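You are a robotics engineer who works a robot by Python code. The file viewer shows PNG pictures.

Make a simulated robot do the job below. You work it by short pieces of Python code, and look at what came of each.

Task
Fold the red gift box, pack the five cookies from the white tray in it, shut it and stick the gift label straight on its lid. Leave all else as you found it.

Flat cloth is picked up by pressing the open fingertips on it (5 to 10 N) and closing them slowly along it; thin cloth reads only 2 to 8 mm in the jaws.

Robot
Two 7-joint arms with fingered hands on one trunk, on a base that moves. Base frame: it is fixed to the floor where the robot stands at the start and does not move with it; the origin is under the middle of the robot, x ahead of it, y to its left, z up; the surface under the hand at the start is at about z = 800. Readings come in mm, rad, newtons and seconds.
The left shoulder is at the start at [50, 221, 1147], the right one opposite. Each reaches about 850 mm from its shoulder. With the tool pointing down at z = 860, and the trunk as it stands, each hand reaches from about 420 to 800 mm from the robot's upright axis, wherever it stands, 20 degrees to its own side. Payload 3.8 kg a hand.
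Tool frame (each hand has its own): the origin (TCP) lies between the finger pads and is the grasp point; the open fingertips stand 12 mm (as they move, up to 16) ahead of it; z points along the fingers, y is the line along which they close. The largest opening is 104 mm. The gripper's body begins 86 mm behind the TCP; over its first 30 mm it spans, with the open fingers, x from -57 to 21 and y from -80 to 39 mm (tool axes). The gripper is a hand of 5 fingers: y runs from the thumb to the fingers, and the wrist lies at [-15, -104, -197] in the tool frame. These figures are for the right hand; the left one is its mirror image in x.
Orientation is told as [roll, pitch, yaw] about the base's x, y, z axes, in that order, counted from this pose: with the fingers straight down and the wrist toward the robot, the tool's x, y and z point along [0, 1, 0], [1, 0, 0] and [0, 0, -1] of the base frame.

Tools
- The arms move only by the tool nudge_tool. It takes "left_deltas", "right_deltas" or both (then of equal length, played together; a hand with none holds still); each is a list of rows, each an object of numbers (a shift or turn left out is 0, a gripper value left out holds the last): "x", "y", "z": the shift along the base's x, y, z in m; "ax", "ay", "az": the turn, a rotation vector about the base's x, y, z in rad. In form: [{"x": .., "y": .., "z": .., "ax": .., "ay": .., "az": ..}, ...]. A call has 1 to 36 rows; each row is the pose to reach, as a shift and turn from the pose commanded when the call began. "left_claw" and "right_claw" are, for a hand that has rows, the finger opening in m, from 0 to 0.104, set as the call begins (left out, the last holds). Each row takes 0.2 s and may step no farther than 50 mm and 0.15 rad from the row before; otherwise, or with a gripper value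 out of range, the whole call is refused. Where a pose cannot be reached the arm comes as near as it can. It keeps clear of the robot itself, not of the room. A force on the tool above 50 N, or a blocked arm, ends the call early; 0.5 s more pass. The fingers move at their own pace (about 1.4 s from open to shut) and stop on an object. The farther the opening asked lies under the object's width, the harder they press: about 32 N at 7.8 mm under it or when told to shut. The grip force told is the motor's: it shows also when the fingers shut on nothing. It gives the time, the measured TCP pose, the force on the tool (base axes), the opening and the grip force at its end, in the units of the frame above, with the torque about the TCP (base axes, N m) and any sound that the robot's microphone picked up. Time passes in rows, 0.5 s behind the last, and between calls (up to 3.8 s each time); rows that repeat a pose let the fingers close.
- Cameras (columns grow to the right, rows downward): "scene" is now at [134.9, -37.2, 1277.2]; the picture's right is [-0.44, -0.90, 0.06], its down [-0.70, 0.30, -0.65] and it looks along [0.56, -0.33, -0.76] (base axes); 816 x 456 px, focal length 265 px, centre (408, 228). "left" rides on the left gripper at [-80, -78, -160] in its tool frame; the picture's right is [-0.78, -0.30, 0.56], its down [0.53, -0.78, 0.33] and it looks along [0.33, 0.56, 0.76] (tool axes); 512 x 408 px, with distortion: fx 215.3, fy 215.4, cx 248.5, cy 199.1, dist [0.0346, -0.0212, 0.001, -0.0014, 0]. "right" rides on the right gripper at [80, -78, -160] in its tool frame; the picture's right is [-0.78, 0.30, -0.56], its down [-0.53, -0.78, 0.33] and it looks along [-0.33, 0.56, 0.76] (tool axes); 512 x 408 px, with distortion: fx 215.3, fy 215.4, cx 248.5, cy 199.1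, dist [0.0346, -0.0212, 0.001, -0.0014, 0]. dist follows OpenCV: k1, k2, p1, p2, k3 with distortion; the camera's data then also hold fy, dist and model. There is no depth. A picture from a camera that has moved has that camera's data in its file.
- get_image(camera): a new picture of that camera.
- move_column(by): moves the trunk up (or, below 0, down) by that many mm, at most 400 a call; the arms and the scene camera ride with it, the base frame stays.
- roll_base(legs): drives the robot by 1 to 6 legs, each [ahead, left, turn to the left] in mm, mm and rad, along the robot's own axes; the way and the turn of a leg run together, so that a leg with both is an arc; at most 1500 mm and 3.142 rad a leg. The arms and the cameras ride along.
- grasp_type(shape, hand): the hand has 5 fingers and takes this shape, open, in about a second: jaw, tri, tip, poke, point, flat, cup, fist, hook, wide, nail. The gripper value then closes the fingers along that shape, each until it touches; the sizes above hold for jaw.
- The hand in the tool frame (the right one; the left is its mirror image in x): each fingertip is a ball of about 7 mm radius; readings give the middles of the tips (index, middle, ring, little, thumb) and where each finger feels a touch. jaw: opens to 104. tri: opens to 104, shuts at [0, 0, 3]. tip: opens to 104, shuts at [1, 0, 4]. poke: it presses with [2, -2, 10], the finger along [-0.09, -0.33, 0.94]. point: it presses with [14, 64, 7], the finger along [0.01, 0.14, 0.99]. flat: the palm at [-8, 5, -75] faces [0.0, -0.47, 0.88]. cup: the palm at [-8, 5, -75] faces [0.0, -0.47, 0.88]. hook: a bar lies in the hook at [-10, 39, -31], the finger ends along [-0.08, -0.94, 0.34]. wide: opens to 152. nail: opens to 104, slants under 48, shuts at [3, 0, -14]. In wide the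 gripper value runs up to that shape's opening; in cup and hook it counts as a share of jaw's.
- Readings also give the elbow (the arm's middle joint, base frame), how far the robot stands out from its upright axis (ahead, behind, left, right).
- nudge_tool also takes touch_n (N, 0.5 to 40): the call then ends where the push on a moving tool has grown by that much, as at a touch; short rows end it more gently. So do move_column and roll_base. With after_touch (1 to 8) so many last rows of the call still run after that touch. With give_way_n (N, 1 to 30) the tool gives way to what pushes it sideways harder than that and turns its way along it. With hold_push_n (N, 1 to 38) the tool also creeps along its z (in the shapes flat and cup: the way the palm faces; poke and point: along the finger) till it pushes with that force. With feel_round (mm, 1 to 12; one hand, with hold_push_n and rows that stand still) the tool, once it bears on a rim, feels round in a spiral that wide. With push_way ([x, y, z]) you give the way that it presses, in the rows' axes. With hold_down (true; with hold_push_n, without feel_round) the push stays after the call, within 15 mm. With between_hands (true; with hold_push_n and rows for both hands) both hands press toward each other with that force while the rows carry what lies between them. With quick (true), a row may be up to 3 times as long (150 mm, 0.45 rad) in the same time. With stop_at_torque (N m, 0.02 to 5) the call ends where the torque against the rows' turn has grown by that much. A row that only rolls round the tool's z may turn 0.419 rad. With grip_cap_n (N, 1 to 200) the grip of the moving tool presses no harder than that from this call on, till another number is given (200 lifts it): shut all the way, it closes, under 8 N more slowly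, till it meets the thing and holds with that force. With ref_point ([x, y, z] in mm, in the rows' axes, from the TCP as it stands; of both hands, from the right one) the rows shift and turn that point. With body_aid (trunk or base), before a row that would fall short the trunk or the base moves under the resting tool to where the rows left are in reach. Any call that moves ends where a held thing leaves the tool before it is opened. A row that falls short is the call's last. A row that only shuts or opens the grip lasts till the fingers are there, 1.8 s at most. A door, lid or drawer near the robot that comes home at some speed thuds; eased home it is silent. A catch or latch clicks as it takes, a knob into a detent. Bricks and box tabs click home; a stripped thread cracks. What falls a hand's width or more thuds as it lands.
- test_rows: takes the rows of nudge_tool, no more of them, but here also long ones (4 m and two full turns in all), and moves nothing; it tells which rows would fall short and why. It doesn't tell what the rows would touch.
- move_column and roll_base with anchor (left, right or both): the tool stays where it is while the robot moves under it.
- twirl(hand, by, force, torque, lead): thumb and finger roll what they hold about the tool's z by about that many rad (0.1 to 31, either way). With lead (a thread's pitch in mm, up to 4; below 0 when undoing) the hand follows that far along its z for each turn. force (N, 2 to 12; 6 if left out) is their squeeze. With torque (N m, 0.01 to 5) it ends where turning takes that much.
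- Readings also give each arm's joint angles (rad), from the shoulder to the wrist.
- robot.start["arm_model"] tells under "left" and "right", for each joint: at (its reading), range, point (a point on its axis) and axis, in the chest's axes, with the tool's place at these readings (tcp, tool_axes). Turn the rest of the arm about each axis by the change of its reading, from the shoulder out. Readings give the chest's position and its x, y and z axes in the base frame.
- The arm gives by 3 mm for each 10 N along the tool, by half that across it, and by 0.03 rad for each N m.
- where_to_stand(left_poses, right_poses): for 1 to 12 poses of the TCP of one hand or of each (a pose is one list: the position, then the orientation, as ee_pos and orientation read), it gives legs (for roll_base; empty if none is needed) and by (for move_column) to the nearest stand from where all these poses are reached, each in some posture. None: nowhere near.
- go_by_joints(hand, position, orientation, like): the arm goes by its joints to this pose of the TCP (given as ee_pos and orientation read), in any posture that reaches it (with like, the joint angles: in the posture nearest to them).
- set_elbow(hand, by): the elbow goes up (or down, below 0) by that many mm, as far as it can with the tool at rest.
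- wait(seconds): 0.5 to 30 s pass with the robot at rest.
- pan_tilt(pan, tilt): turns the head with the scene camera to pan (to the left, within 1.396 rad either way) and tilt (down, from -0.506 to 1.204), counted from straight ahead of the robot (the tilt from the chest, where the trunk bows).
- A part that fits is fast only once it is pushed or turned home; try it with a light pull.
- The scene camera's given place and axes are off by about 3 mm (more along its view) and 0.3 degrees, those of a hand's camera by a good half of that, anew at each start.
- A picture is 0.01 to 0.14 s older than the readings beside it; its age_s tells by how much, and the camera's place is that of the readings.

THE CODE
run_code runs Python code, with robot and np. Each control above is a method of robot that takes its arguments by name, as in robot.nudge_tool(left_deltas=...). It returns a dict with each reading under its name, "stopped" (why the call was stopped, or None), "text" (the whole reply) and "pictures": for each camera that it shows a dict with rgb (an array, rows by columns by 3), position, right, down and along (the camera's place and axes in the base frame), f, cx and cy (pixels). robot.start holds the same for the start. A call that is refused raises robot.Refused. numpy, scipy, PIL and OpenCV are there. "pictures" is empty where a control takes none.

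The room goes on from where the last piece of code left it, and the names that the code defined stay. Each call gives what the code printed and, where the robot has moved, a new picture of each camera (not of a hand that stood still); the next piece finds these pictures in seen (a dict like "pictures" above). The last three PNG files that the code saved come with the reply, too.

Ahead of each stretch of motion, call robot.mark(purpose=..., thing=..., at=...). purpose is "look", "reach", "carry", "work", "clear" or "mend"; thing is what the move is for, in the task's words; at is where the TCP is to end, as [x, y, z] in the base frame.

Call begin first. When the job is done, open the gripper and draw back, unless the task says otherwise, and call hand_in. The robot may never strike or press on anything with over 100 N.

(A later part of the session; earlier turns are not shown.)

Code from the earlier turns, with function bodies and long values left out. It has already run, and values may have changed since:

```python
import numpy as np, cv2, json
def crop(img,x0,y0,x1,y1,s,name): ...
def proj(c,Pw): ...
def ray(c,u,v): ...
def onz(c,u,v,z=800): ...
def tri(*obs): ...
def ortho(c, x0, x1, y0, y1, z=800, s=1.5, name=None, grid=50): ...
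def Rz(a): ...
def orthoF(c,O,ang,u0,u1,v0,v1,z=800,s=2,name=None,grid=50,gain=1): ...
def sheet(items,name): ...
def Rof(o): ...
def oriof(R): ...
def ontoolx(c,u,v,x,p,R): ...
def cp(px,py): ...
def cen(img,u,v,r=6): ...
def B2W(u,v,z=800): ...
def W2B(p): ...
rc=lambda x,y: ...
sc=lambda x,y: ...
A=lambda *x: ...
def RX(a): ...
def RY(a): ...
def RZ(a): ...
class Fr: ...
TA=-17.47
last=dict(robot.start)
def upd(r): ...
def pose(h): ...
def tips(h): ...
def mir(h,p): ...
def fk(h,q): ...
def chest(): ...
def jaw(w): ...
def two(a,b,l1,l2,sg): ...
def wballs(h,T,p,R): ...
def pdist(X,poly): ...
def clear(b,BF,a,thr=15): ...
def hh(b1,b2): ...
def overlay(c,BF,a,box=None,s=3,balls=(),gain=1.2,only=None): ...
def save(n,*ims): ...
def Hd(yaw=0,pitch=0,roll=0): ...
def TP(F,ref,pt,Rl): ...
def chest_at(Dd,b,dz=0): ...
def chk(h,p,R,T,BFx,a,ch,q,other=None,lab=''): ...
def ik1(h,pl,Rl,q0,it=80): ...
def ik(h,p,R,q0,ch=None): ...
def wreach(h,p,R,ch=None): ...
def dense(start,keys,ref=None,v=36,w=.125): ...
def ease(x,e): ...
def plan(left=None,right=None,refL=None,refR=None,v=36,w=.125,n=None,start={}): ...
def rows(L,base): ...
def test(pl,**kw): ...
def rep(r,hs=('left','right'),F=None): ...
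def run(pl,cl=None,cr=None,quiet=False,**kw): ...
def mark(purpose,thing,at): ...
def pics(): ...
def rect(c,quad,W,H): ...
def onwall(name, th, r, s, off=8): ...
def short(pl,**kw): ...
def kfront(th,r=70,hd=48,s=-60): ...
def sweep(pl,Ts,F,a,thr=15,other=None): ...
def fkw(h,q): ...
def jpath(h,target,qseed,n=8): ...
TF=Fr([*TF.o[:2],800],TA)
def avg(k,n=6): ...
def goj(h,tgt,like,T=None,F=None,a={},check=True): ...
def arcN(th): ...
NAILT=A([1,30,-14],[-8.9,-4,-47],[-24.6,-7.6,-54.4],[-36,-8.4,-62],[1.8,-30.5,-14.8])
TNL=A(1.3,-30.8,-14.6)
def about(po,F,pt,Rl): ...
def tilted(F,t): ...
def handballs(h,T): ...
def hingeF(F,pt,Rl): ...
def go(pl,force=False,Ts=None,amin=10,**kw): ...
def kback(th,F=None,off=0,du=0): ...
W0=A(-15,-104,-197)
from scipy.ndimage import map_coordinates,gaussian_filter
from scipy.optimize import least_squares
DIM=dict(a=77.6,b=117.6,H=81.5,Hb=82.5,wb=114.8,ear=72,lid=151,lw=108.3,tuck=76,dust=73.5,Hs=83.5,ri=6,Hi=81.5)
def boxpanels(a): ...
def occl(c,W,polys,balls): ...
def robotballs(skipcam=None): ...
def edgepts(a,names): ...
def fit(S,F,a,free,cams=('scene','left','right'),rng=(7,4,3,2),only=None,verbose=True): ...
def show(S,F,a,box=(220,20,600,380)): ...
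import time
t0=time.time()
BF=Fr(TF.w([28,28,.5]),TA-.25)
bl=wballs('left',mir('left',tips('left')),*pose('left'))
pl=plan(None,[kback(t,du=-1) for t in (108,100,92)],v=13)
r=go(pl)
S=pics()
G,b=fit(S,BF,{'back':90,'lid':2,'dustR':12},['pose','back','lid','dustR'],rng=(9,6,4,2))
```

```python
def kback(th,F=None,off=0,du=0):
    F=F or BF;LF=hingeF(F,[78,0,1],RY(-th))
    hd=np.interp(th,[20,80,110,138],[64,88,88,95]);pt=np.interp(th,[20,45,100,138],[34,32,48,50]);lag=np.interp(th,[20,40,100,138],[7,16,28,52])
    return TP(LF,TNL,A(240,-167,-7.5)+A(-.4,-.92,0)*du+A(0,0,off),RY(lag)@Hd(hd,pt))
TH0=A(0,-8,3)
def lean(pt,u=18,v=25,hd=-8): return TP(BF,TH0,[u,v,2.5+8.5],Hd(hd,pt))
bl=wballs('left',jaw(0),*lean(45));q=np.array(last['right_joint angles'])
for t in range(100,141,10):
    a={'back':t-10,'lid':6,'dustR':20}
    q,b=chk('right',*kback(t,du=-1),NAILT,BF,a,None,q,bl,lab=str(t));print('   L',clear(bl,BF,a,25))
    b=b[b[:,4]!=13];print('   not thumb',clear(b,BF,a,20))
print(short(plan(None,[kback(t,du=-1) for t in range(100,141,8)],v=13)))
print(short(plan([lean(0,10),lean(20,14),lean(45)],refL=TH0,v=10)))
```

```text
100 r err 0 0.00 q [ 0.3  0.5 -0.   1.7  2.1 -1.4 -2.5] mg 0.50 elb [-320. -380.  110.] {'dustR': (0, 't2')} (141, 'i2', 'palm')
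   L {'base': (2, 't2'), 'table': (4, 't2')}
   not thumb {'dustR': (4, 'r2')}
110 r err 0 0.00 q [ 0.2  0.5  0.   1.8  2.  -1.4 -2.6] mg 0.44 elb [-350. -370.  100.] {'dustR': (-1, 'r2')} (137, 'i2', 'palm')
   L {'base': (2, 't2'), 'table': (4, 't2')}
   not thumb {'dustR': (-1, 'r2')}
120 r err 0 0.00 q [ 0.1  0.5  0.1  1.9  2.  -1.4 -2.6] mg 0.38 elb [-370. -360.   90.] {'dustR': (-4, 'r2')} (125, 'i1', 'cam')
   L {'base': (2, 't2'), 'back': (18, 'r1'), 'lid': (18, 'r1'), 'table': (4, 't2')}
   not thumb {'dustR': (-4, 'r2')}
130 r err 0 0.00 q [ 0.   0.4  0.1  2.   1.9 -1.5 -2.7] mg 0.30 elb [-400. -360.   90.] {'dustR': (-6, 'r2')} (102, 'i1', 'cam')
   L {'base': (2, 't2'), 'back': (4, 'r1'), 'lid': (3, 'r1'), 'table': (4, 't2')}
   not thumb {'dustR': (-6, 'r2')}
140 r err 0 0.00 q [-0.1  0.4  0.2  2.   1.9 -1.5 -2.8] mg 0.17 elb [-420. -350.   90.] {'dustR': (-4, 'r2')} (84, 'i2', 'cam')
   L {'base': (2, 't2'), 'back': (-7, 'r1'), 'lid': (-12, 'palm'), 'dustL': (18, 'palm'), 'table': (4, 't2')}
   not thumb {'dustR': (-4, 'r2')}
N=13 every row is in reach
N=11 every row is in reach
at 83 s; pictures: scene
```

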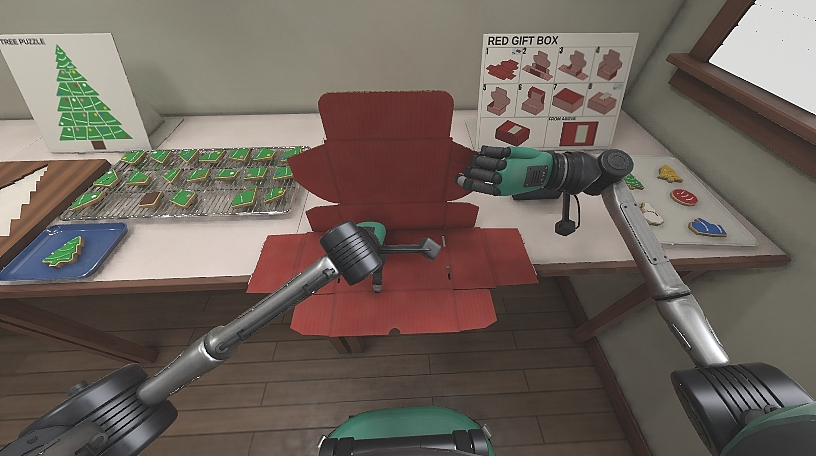

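```python
def kback(th,F=None,off=0,du=0):
    F=F or BF;LF=hingeF(F,[78,0,1],RY(-th))
    hd=np.interp(th,[20,80,110,138],[64,88,88,92]);pt=np.interp(th,[20,45,92,120],[34,32,46,58]);lag=np.interp(th,[20,40,100,138],[7,16,28,44])
    return TP(LF,TNL,A(240,-167,-7.5)+A(-.4,-.92,0)*du+A(0,0,off),RY(lag)@Hd(hd,pt))
def lean(pt,u=8,v=25,hd=0): return TP(BF,TH0,[u,v,2.5+8.5],Hd(hd,pt))
bl=wballs('left',jaw(0),*lean(50));q=np.array(last['right_joint angles'])
for t in (110,125,138):
    a={'back':t-10,'lid':6,'dustR':20}
    q,b=chk('right',*kback(t,du=-1),NAILT,BF,a,None,q,bl,lab=str(t));print('   L',clear(bl,BF,a,25))
    print('   not thumb',clear(b[b[:,4]!=13],BF,a,35),'cam',BF.l(b[b[:,4]==15][0,:3]).round())
print(short(plan(None,[kback(t,du=-1) for t in range(100,139,6)],v=13)))
print(short(plan([lean(0,10),lean(20,8),lean(50)],refL=TH0,v=10)))
```

```text
110 r err 0 0.00 q [ 0.3  0.5 -0.   1.8  2.1 -1.5 -2.6] mg 0.36 elb [-340. -370.  110.] {'dustR': (0, 't2')} (138, 'i2', 'palm')
   L {'base': (2, 't2'), 'table': (4, 't2')}
   not thumb {'dustR': (0, 'r2')} cam [ -34. -308.   85.]
125 r err 0 0.00 q [ 0.2  0.5  0.1  1.8  2.1 -1.6 -2.8] mg 0.19 elb [-360. -360.  100.] {'dustR': (-3, 'r2')} (110, 'i1', 'cam')
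   L {'base': (2, 't2'), 'table': (4, 't2')}
   not thumb {'dustR': (-3, 'r2')} cam [ -50. -315.   63.]
138 r err 0 0.00 q [ 0.   0.4  0.1  1.9  2.  -1.7 -3. ] mg 0.03 elb [-400. -350.   80.] {'dustR': (-4, 'r2')} (80, 'i1', 'cam')
   L {'base': (2, 't2'), 'back': (12, 'r2'), 'lid': (4, 'palm'), 'table': (4, 't2')}
   not thumb {'dustR': (-4, 'r2'), 'inR': (31, 'cam')} cam [ -69. -317.   40.]
N=12 every row is in reach
N=12 every row is in reach
at 83 s; pictures: scene
```

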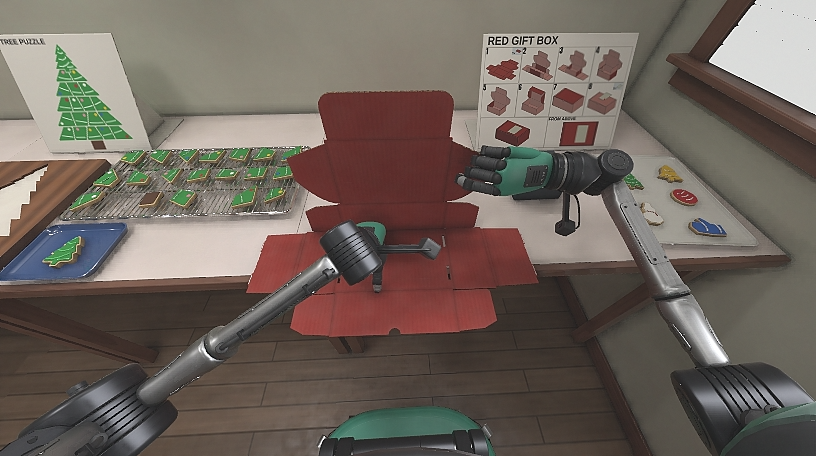

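```python
res=[]
a={'back':124,'lid':6,'dustR':20};LF=hingeF(BF,[78,0,1],RY(-134));q0=np.array([0.,.4,.1,1.9,2.,-1.6,-2.8])
for hd in(60,75,90,105,120):
  for pt in(35,48,60):
    for lag in(25,35,45,55):
        po=TP(LF,TNL,A(240,-166,-7.5),RY(lag)@Hd(hd,pt));b=wballs('right',NAILT,*po)
        c1=clear(b[b[:,4]!=13],BF,a,60);c2=clear(b[b[:,4]==13],BF,a,60)['dustR'][0];m=min(v[0] for v in c1.values())
        if m>3 and c2>=-2:
            q,e1,e2,_=ik('right',*po,q0);res.append((m,hd,pt,lag,c2,round(e1),q.round(1).tolist(),hh(b,bl)[0]))
for x in sorted(res,reverse=True): print(x)
```

```text
(10, 105, 48, 25, 0, 18, [-0.1, 0.4, 0.2, 2.1, 1.7, -1.4, -3.0], 76)
(9, 120, 48, 25, 0, 0, [-0.1, 0.5, 0.1, 2.2, 1.5, -1.3, -3.0], 80)
(9, 105, 35, 25, 0, 17, [-0.3, 0.3, 0.2, 2.2, 1.6, -1.2, -3.0], 73)
(7, 90, 35, 25, 0, 23, [-0.1, 0.0, 0.3, 2.1, 1.7, -1.5, -3.0], 72)
(6, 120, 60, 25, 0, 0, [0.0, 0.6, 0.1, 2.1, 1.6, -1.5, -2.9], 88)
(6, 90, 48, 25, 0, 26, [0.1, -0.2, 0.5, 2.0, 1.6, -2.0, -3.0], 75)
(5, 120, 35, 25, 0, 0, [-0.3, 0.8, 0.0, 2.3, 1.5, -0.8, -3.0], 76)
(5, 105, 60, 25, 0, 19, [0.1, 0.1, 0.3, 2.0, 1.5, -2.0, -3.0], 85)
(4, 120, 35, 35, 0, 0, [-0.2, 0.5, 0.1, 2.3, 1.4, -1.2, -2.8], 74)
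(4, 105, 35, 35, 0, 0, [-0.2, 0.3, 0.2, 2.2, 1.6, -1.3, -3.0], 72)
(4, 90, 60, 25, 0, 24, [0.2, 0.1, 0.3, 1.9, 1.7, -2.0, -3.0], 84)
at 83 s; pictures: none, as the robot has not moved
```

```python
def kback(th,F=None,off=0,du=0):
    F=F or BF;LF=hingeF(F,[78,0,1],RY(-th))
    hd=np.interp(th,[20,80,92,134],[64,88,88,112]);pt=np.interp(th,[20,45,92,134],[34,32,46,42]);lag=np.interp(th,[20,40,92,134],[7,16,26.5,35])
    return TP(LF,TNL,A(240,-167,-7.5)+A(-.4,-.92,0)*du+A(0,0,off),RY(lag)@Hd(hd,pt))
print(clear(wballs('right',NAILT,*kback(134,du=-1)),BF,a,40))
TH0=A(0,-10,3)
p,R=pose('left');z0=BF.l(p)[2]
k0=TP(BF,[0,0,0],[14,28,z0],Hd(0,0))
pl=plan([k0],n=7);pl2=plan([lean(20,8),lean(50)],refL=TH0,v=10,start={'left':k0});pl['left']+=pl2['left']+pl2['left'][-1:]
mark('work','red gift box',pl['left'][-1][0])
r=go(pl,hold_push_n=12,push_way=[0,0,-1],hold_down=True,cl=4);print(tips('left'))
S=pics();G,b=fit(S,BF,{'back':87,'lid':2,'dustR':12},['pose','back','lid','dustR'])
```

```text
{'lid': (35, 'l2'), 'dustR': (0, 't2')}
stopped: None t 86.6
  left B [10.2 26.2 19.8] F [-1.4 -0.   0.6] M [-0.03  0.01 -0.02] w 7.2 g 23.0 q [ 0.4  0.6 -1.2  2.  -1.1 -1.2  1.5]
  > left_still pressing with: 12
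  > right_touch: [-, -, -, -, [3.8, -25.7, -17.9]]
  > left joints allow a turn about the tool's z of: [5.585, -1.571]
  > stops so far: 1
  off left [-1.9  1.2 -0.8] 2.1
[[ -5.9   9.4   4.1]
 [ 11.6   8.6   3.8]
 [ 26.9   8.8   0.1]
 [ 43.7  11.5 -11.3]
 [ -0.9 -10.7   1.3]]
fit: table [28.7 28.6  0.5] yaw -0.94 {'back': '86.0±0.3', 'lid': '1.8±0.5', 'dustR': '10.4±1.5'} {'scene': 694, 'left': 121, 'right': 126} med 0.35
at 87 s; pictures: scene, left
```

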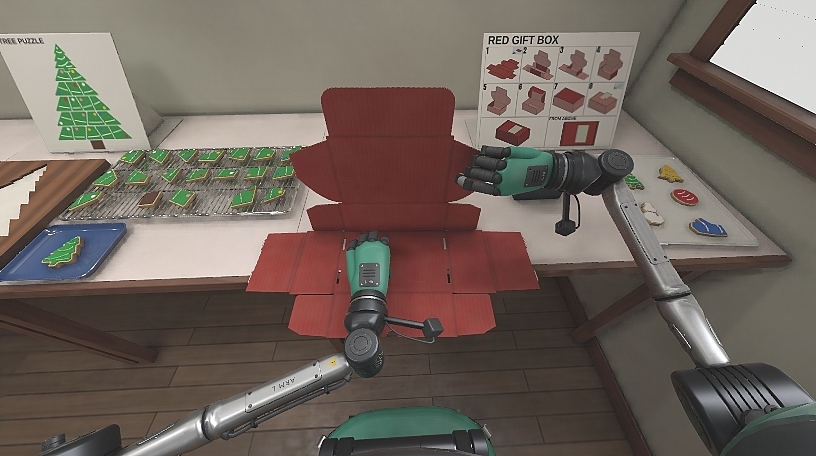

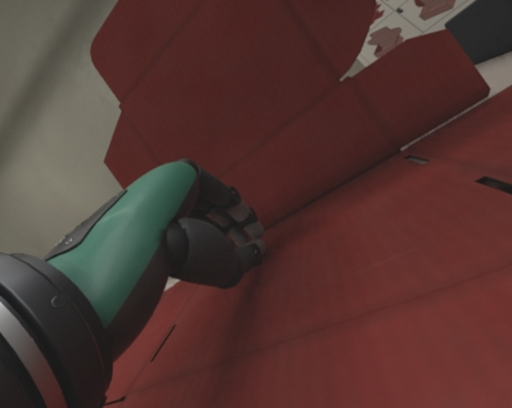

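```python
BF=Fr(TF.w([28.3,28.6,.5]),TA-.9)
p,R=pose('left')
r=run({'left':[(p-[0,0,d],R) for d in(1.5,3,3,3)]},hold_push_n=12,push_way=[0,0,-1],hold_down=True,cl=10)
if last['left_ft_force'][2]>7:
    pl=plan(None,[kback(t,du=-1) for t in (100,108,116,122,128,134)],v=13)
    mark('work','red gift box',pl['right'][-1][0])
    r=go(pl);rep(r,('left',))
    S=pics();G,b=fit(S,BF,{'back':123,'lid':6,'dustR':18},['pose','back','lid','dustR']);show(S,G,b,(220,0,600,380))
```

```text
stopped: None t 88.2
  left B [ 9.9 24.6 16.2] F [-1.6  1.5 15.1] M [-0.07  0.06  0.  ] w 9.0 g 0.1 q [ 0.3  0.6 -1.2  2.  -1.1 -1.2  1.6]
  > left_mean force: [-2.06, 1.72, 12.86]
  > left_still pressing with: 12
  > left_touch: [[-10.2, 11.9, 11.9], -, -, -, [-3.2, -13.0, 4.8]]
  > right_mean force: [0.63, -0.4, -0.79]
  > right_touch: [-, -, -, -, [-0.7, -23.8, -16.9]]
  > left joints allow a turn about the tool's z of: [5.585, -1.571]
  > stops so far: 1
stopped: None t 91.0
  right B [ -34.2 -134.6  113. ] F [-0.1  0.9  0.4] M [ 0.02 -0.   -0.02] w 45.6 g 0.1 q [-0.2  0.7  0.1  2.2  1.7 -1.1 -2.9]
  > left_still pressing with: 12
  > left_touch: [-, -, -, -, [-4.1, -9.0, 3.8]]
  > right joints allow a turn about the tool's z of: [3.84, -0.873]
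  > stops so far: 1
  off right [2.4 0.7 1.7] 0.1
stopped: None t 91.0
  left B [ 8.2 24.3 11.3] F [-3.8  1.4 10.4] M [-0.02  0.06 -0.04] w 8.3 g 0.1 q [ 0.3  0.6 -1.2  2.  -1.1 -1.2  1.6]
  > left_still pressing with: 12
  > left_touch: [-, -, -, -, [-4.1, -9.0, 3.8]]
  > right joints allow a turn about the tool's z of: [3.84, -0.873]
  > stops so far: 1
fit: table [28.2 33.1  0.5] yaw 1.73 {'back': '129.1±0.4', 'lid': '-2.2±0.5', 'dustR': '17.6±1.5'} {'scene': 229, 'left': 9, 'right': 55} med 0.4
at 91 s; pictures: scene, right, left, t1.png, t2.png
```

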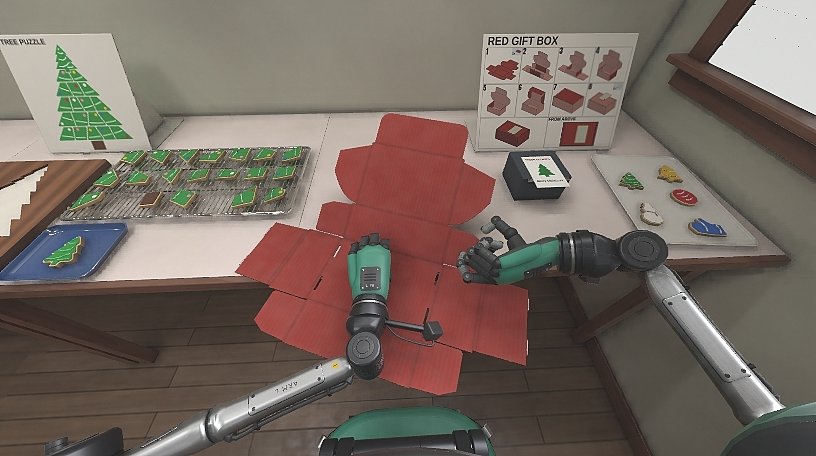

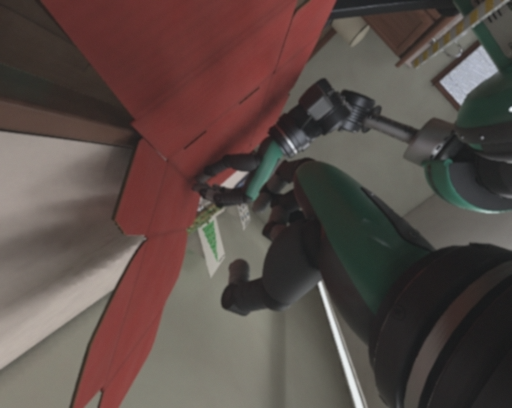

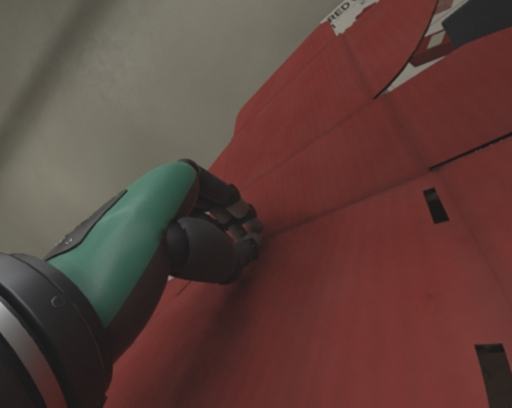

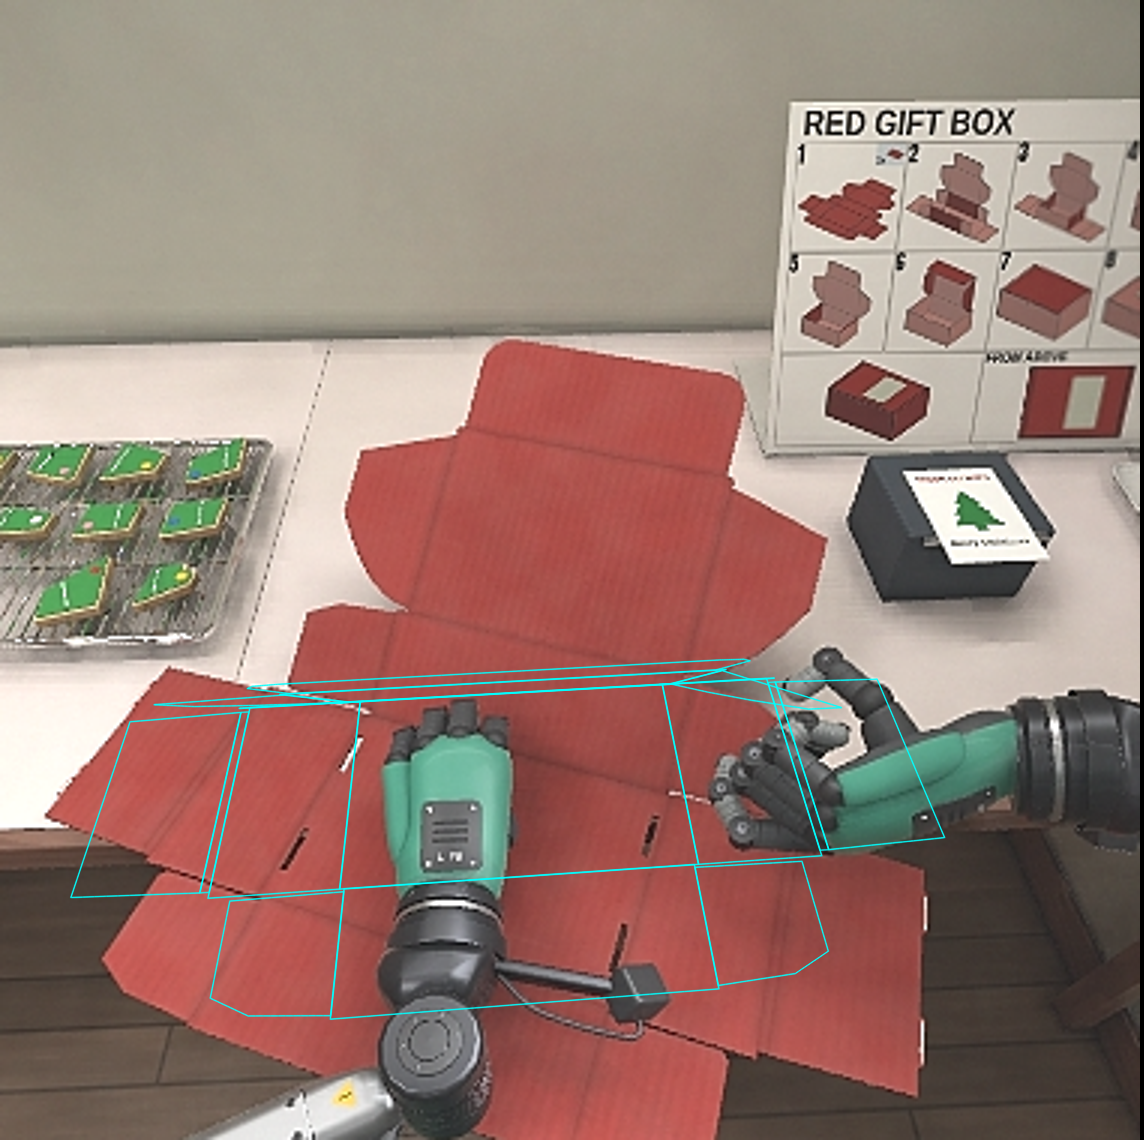

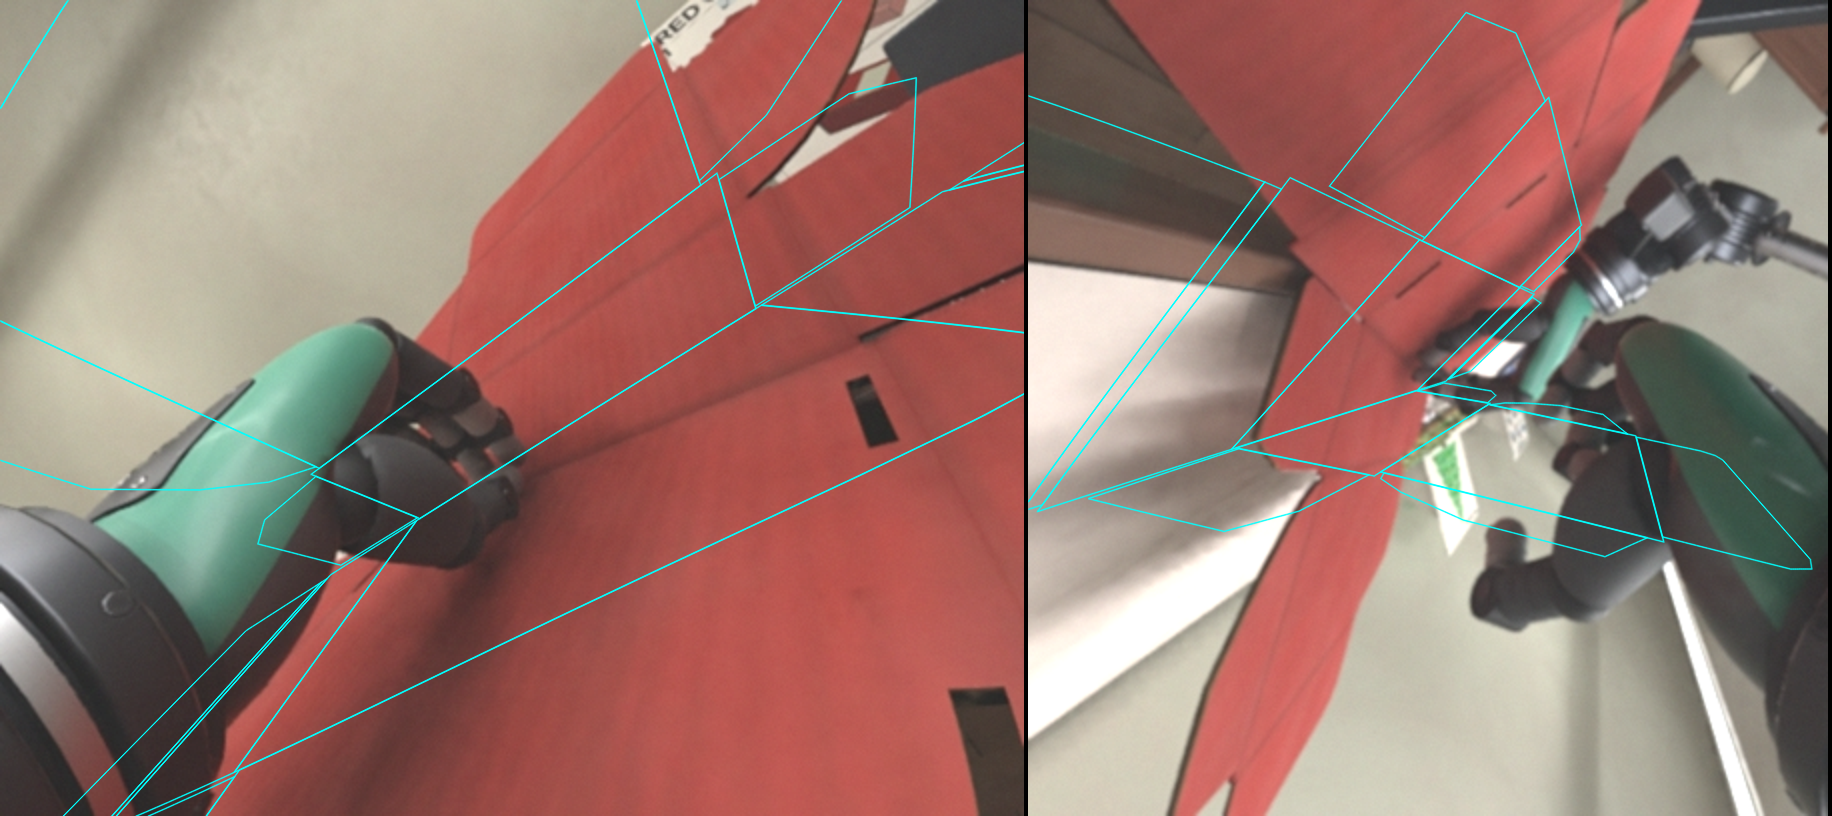

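```python
S=pics();c=S['scene']
def z3(x,y): return 220+x/3-.5,y/3-.5
a1=onz(c,*z3(48,817),801.5);a2=onz(c,*z3(917,1096),801.5);b1=onz(c,*z3(168,668),801.5)
dv=(a1-a2)[:2];yaw=np.degrees(np.arctan2(dv[1],dv[0]))-90;mid=(a1+a2)/2
G=Fr([*(mid[:2]+RZ(yaw)[:2,0]*70.5),800.5],yaw);print(np.linalg.norm(dv),TF.l(G.o),yaw-TA)
G,b=fit(S,G,{'back':22},['pose','back','lid','front','dustR','sideR','sideL'],rng=(10,7,4,2));show(S,G,b,(220,80,600,420))
p,R=pose('left');print('L tips',G.l(p+tips('left')@R.T).round(),'table',TF.l(p+tips('left')@R.T).round())
```

```text
576.8274098626474 [-24.56815762  60.00907724   0.5       ] -20.264999837924627
fit: table [-25.   62.4   0.5] yaw -20.31 {'back': '37.0±0.2', 'lid': '-19.2±0.5', 'front': '-0.2±0.4', 'dustR': '-7.1±1.2', 'sideR': '2.4±0.3', 'sideL': '0.7±0.2'} {'scene': 637, 'left': 64, 'right': 244} med 0.32
L tips [[75. 11. 18.]
 [69. 26. 17.]
 [60. 41. 20.]
 [48. 53. 30.]
 [61. 12. 10.]] table [[49. 47. 18.]
 [48. 63. 18.]
 [46. 80. 20.]
 [38. 95. 31.]
 [36. 52. 10.]]
at 91 s; pictures: t1.png, t2.png
```

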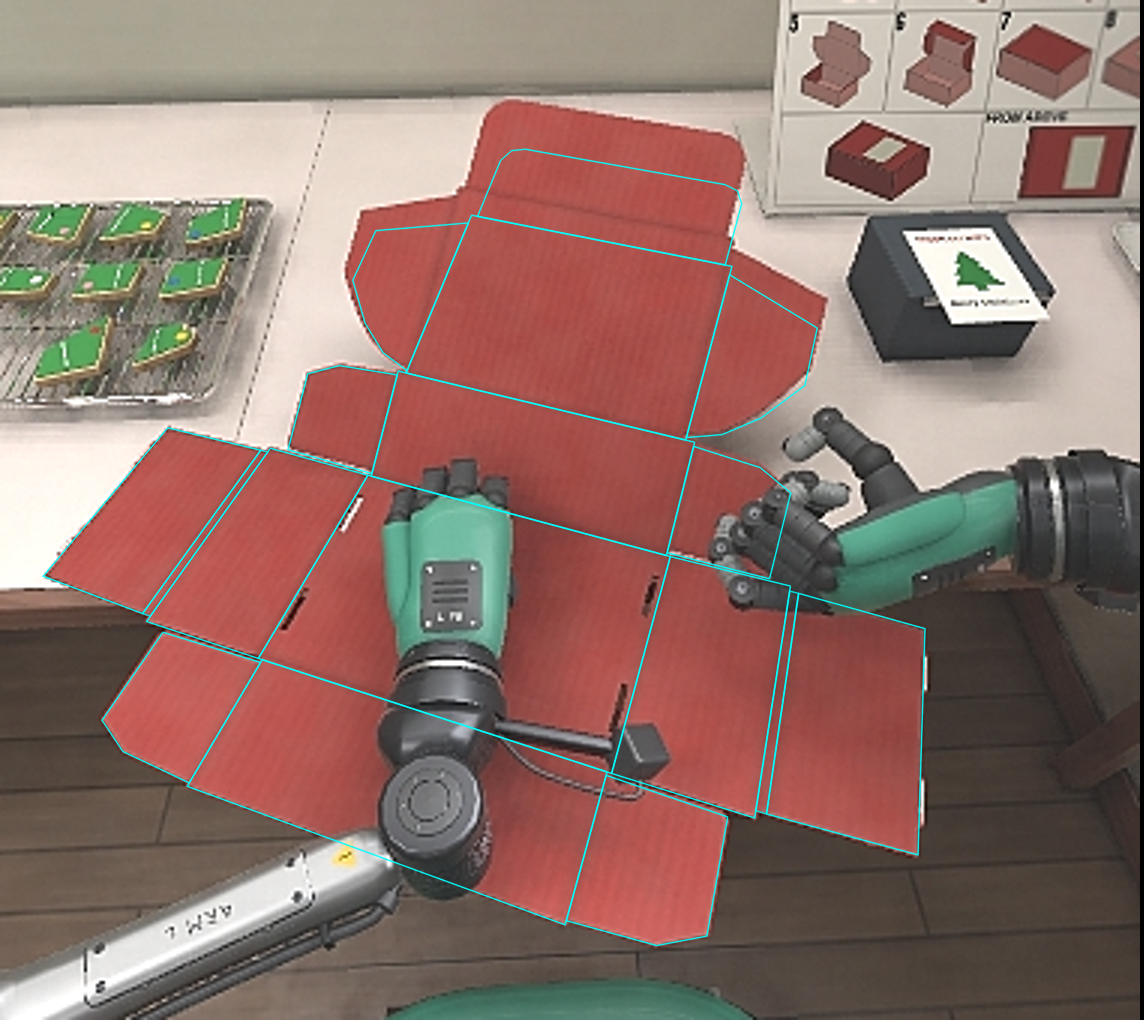

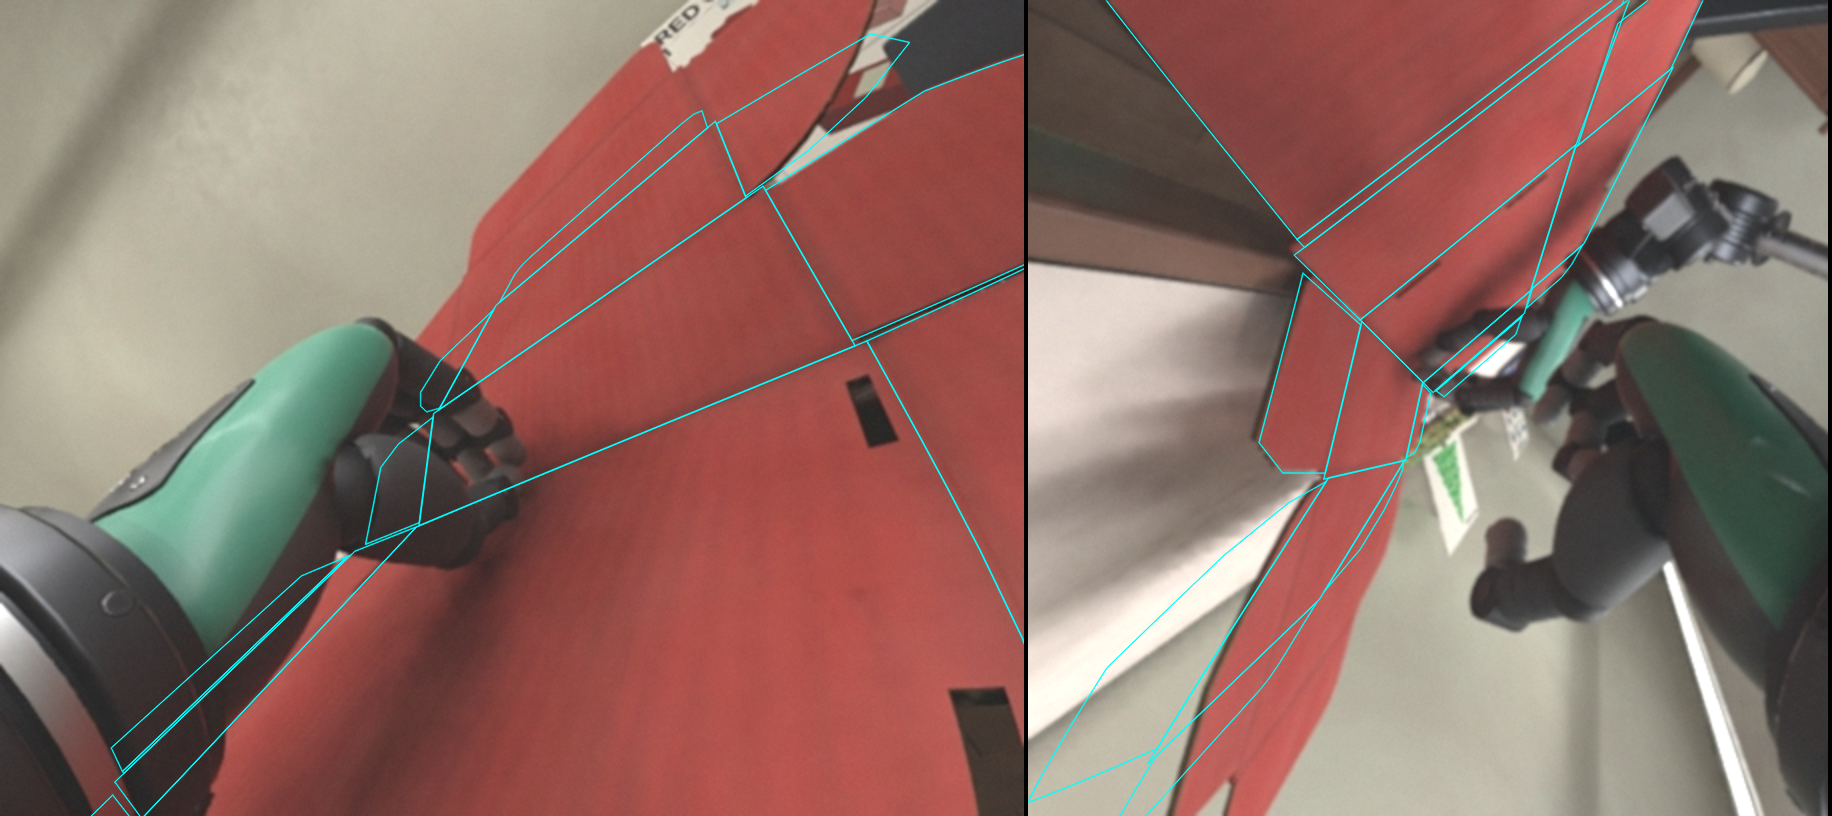

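```python
G,b=fit(S,G,{'back':37,'lid':0},['pose','back','lid','dustR'],rng=(6,4,3,2));G0=G;ang0=b
B2=Fr(TF.w([45,35,.5]),TA)
def between(F0,F1,s):
    dφ=F1.deg-F0.deg;Rm=RZ(dφ)[:2,:2];C=np.linalg.solve(np.eye(2)-Rm,F1.o[:2]-Rm@F0.o[:2]);o=C+RZ(dφ*s)[:2,:2]@(F0.o[:2]-C);return Fr([*o,F0.o[2]],F0.deg+dφ*s)
IO=A(0.3,57.6,2.3);NAILO=NAILT.copy();NAILO[0]=IO;NAILO[4]=[0,-59.3,1.5]
def post(F,du=0,z=-8): 
    R=TF.R@Hd(98,0);return F.w([-80+du,-245,z])-R@IO,R
MID=mir('left',A(-11.6,8.6,3.8))
def rootp(F,du=0,z=19):
    R=F.R@Hd(0,42);return F.w([85+du,62,z])-R@MID,R
pr,Rr=pose('right');p,R=pose('left')
kR=[(pr+TF.R@A(-25,-25,15),Rr),post(G0,-14,55),post(G0,-14,-8)]
kL=[(p+TF.R@A(-4,0,13),R),rootp(G0,-10,25),rootp(G0,-5,20)]
ss=np.linspace(0,1,9)
plA=plan(kL,kR,v=30);print(short(plA),sweep(plA,{'left':jaw(8),'right':NAILO},G0,ang0,thr=25))
print(short(plan(kL+[rootp(between(G0,B2,s)) for s in ss],kR+[post(between(G0,B2,s)) for s in ss])))
for s in(0,.5,1):
    F=between(G0,B2,s);print(wreach('right',*post(F)),wreach('left',*rootp(F)),clear(wballs('right',NAILO,*post(F)),F,ang0,25),clear(wballs('left',jaw(8),*rootp(F)),F,ang0,25))
```

```text
fit: table [-24.7  61.9   0.5] yaw -20.28 {'back': '36.9±0.3', 'lid': '-3.4±0.4', 'dustR': '-1.2±0.9'} {'scene': 779, 'left': 129, 'right': 318} med 0.35
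N=18 right hand would fall short: row 6, 7, 8, 9, 10, 11, 12, 13, 14, 15, 16, 17 (row 6: joint 4 at its end (1 is at the shoulder); short by 10.0 mm and 0.07 rad; another posture of the arm reaches the last pose; with body_aid the robot looks for a place from which {'l:base': (-6, 't2', 0), 'l:back': (6, 'm2', 17), 'l:table': (-3, 't2', 0), 'hands': (72, 'cam', 'i2', 2), 'r:inR': (14, 'i2', 17)}
N=23 right hand would fall short: row 6, 7, 8, 9, 10, 11, 12, 13, 14, 15, 16, 17 (row 6: joint 4 at its end (1 is at the shoulder); short by 15.0 mm and 0.105 rad; another posture of the arm reaches the last pose; with body_aid the robot looks for a place from whic
296.6930264870039 368.2449694283124 {'inR': (1, 'i2')} {'base': (-4, 't2'), 'back': (1, 't2'), 'table': (-1, 't2')}
368.43022493679433 388.0496786864457 {'inR': (1, 'i2')} {'base': (-4, 't2'), 'back': (1, 't2'), 'table': (-1, 't2')}
444.0667502495201 413.7808326811166 {'inR': (1, 'i2'), 'table': (11, 't2')} {'base': (-4, 't2'), 'back': (1, 't2'), 'table': (-1, 't2')}
at 91 s; pictures: scene
```

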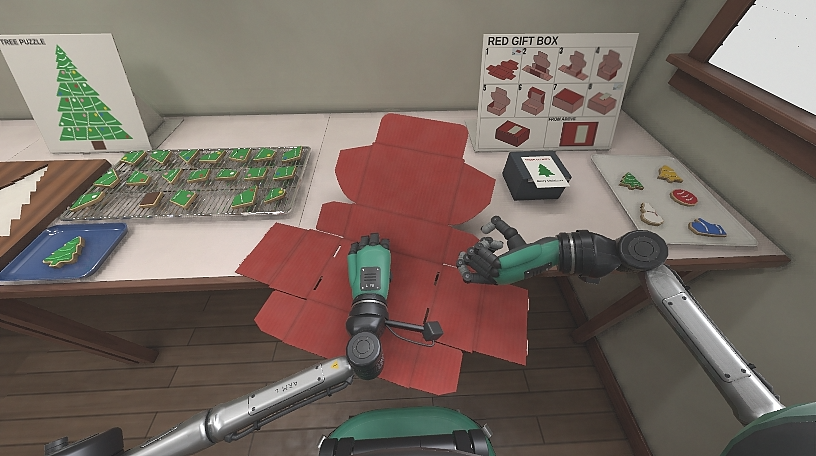

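```python
def rootp(F,du=0,z=20.5):
    R=F.R@Hd(0,36);return F.w([88+du,62,z])-R@MID,R
def post(F,du=0,z=-8,dv=0,pt=0): 
    R=TF.R@Hd(100,pt);return F.w([-80+du,-250+dv,z])-R@IO,R
kL=[(p+TF.R@A(-4,0,14),R),rootp(G0,-10,25),rootp(G0,-5,21)]
for nm,kR in dict(a=[(pr+TF.R@A(0,-60,10),Rr),post(G0,20,75,-70,30),post(G0,-14,25,-40,5),post(G0,-14,-8)],
                  b=[TP(TF,[0,0,0],[-40,-200,115],Hd(105,35)),post(G0,-14,40,-30,15),post(G0,-14,-8)]).items():
    plA=plan(kL,kR,v=30);print(nm,short(plA),sweep(plA,{'left':jaw(8),'right':NAILO},G0,ang0,thr=25),min(round(wreach('right',*x)) for x in plA['right']))
    print(short(plan(kL+[rootp(between(G0,B2,s)) for s in ss],kR+[post(between(G0,B2,s)) for s in ss])))
print(clear(wballs('left',jaw(8),*rootp(G0)),G0,ang0,25))
```

```text
a N=22 every row is in reach {'l:base': (-6, 't2', 0), 'l:back': (5, 'm2', 21), 'l:table': (-4, 't2', 0), 'hands': (84, 'cam', 'i2', 0), 'r:inR': (14, 'i2', 21)} 288
N=27 every row is in reach
b N=23 every row is in reach {'l:base': (-6, 't2', 0), 'l:back': (5, 'm2', 22), 'l:table': (-4, 't2', 0), 'hands': (78, 'cam', 'i2', 0), 'r:inR': (14, 'i2', 22)} 289
N=28 every row is in reach
{'base': (0, 't2'), 'back': (1, 'm2'), 'table': (2, 't2')}
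at 91 s; pictures: scene
```

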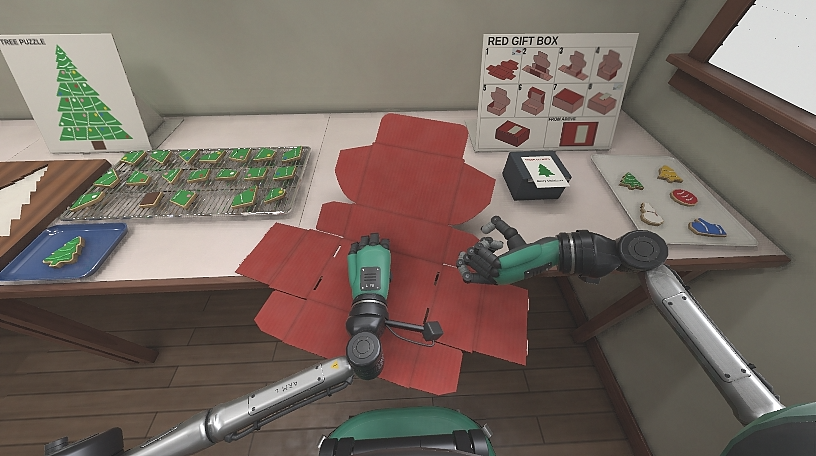

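```python
kR=[(pr+TF.R@A(0,-60,10),Rr),post(G0,20,75,-70,30),post(G0,-14,25,-40,5),post(G0,-12,-8)]
mark('mend','red gift box',kR[-1][0])
r=go(plan(None,kR,v=32),cr=104)
p,R=pose('left')
pl=plan([(p+TF.R@A(-3,0,14),R),(rootp(G0,-8,25)[0]+[0,0,7],rootp(G0)[1])],v=15)
mark('mend','red gift box',rootp(G0)[0])
r=go(pl)
p,R=pose('left');print('L tips',G0.l(p+tips('left')@R.T).round())
S=pics();G,b=fit(S,G0,ang0,['pose','back','lid'],rng=(6,4,2));show(S,G,b,(220,80,600,420))
```

```text
stopped: None t 96.5
  right B [-214.4 -229.7   -7.4] F [-0.2 -0.3 -0.1] M [ 0.01 -0.01 -0.01] w 95.3 g 0.0 q [-0.7  1.3  0.3  2.4  1.6 -1.1 -1.3]
  > left_still pressing with: 12
  > left_touch: [-, -, -, -, [-1.2, -15.5, 9.5]]
  > right joints allow a turn about the tool's z of: [0.524, -2.618]
  > stops so far: 1
  off right [-2.3 -0.3 -1.7] 0.1
stopped: None t 98.3
  left B [29.4 59.5 24.1] F [-1.5 -0.8  1.9] M [-0.03  0.02  0.01] w 10.5 g 0.0 q [ 0.5  0.9 -1.1  2.2 -0.5 -0.8  1.4]
  > left_touch: [-, -, -, -, [-2.5, -18.8, 12.4]]
  > left joints allow a turn about the tool's z of: [5.411, -2.269]
  > stops so far: 1
  off left [-0.6  3.  -5.9] 0.7
L tips [[82. 47. 27.]
 [82. 64. 27.]
 [79. 80. 31.]
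 [74. 95. 43.]
 [59. 54. 12.]]
fit: table [-28.3  63.6   0.5] yaw -20.14 {'back': '38.7±0.4', 'lid': '-4.7±0.6'} {'scene': 701, 'left': 120, 'right': 119} med 0.33
at 98 s; pictures: scene, right, left, t1.png, t2.png
```

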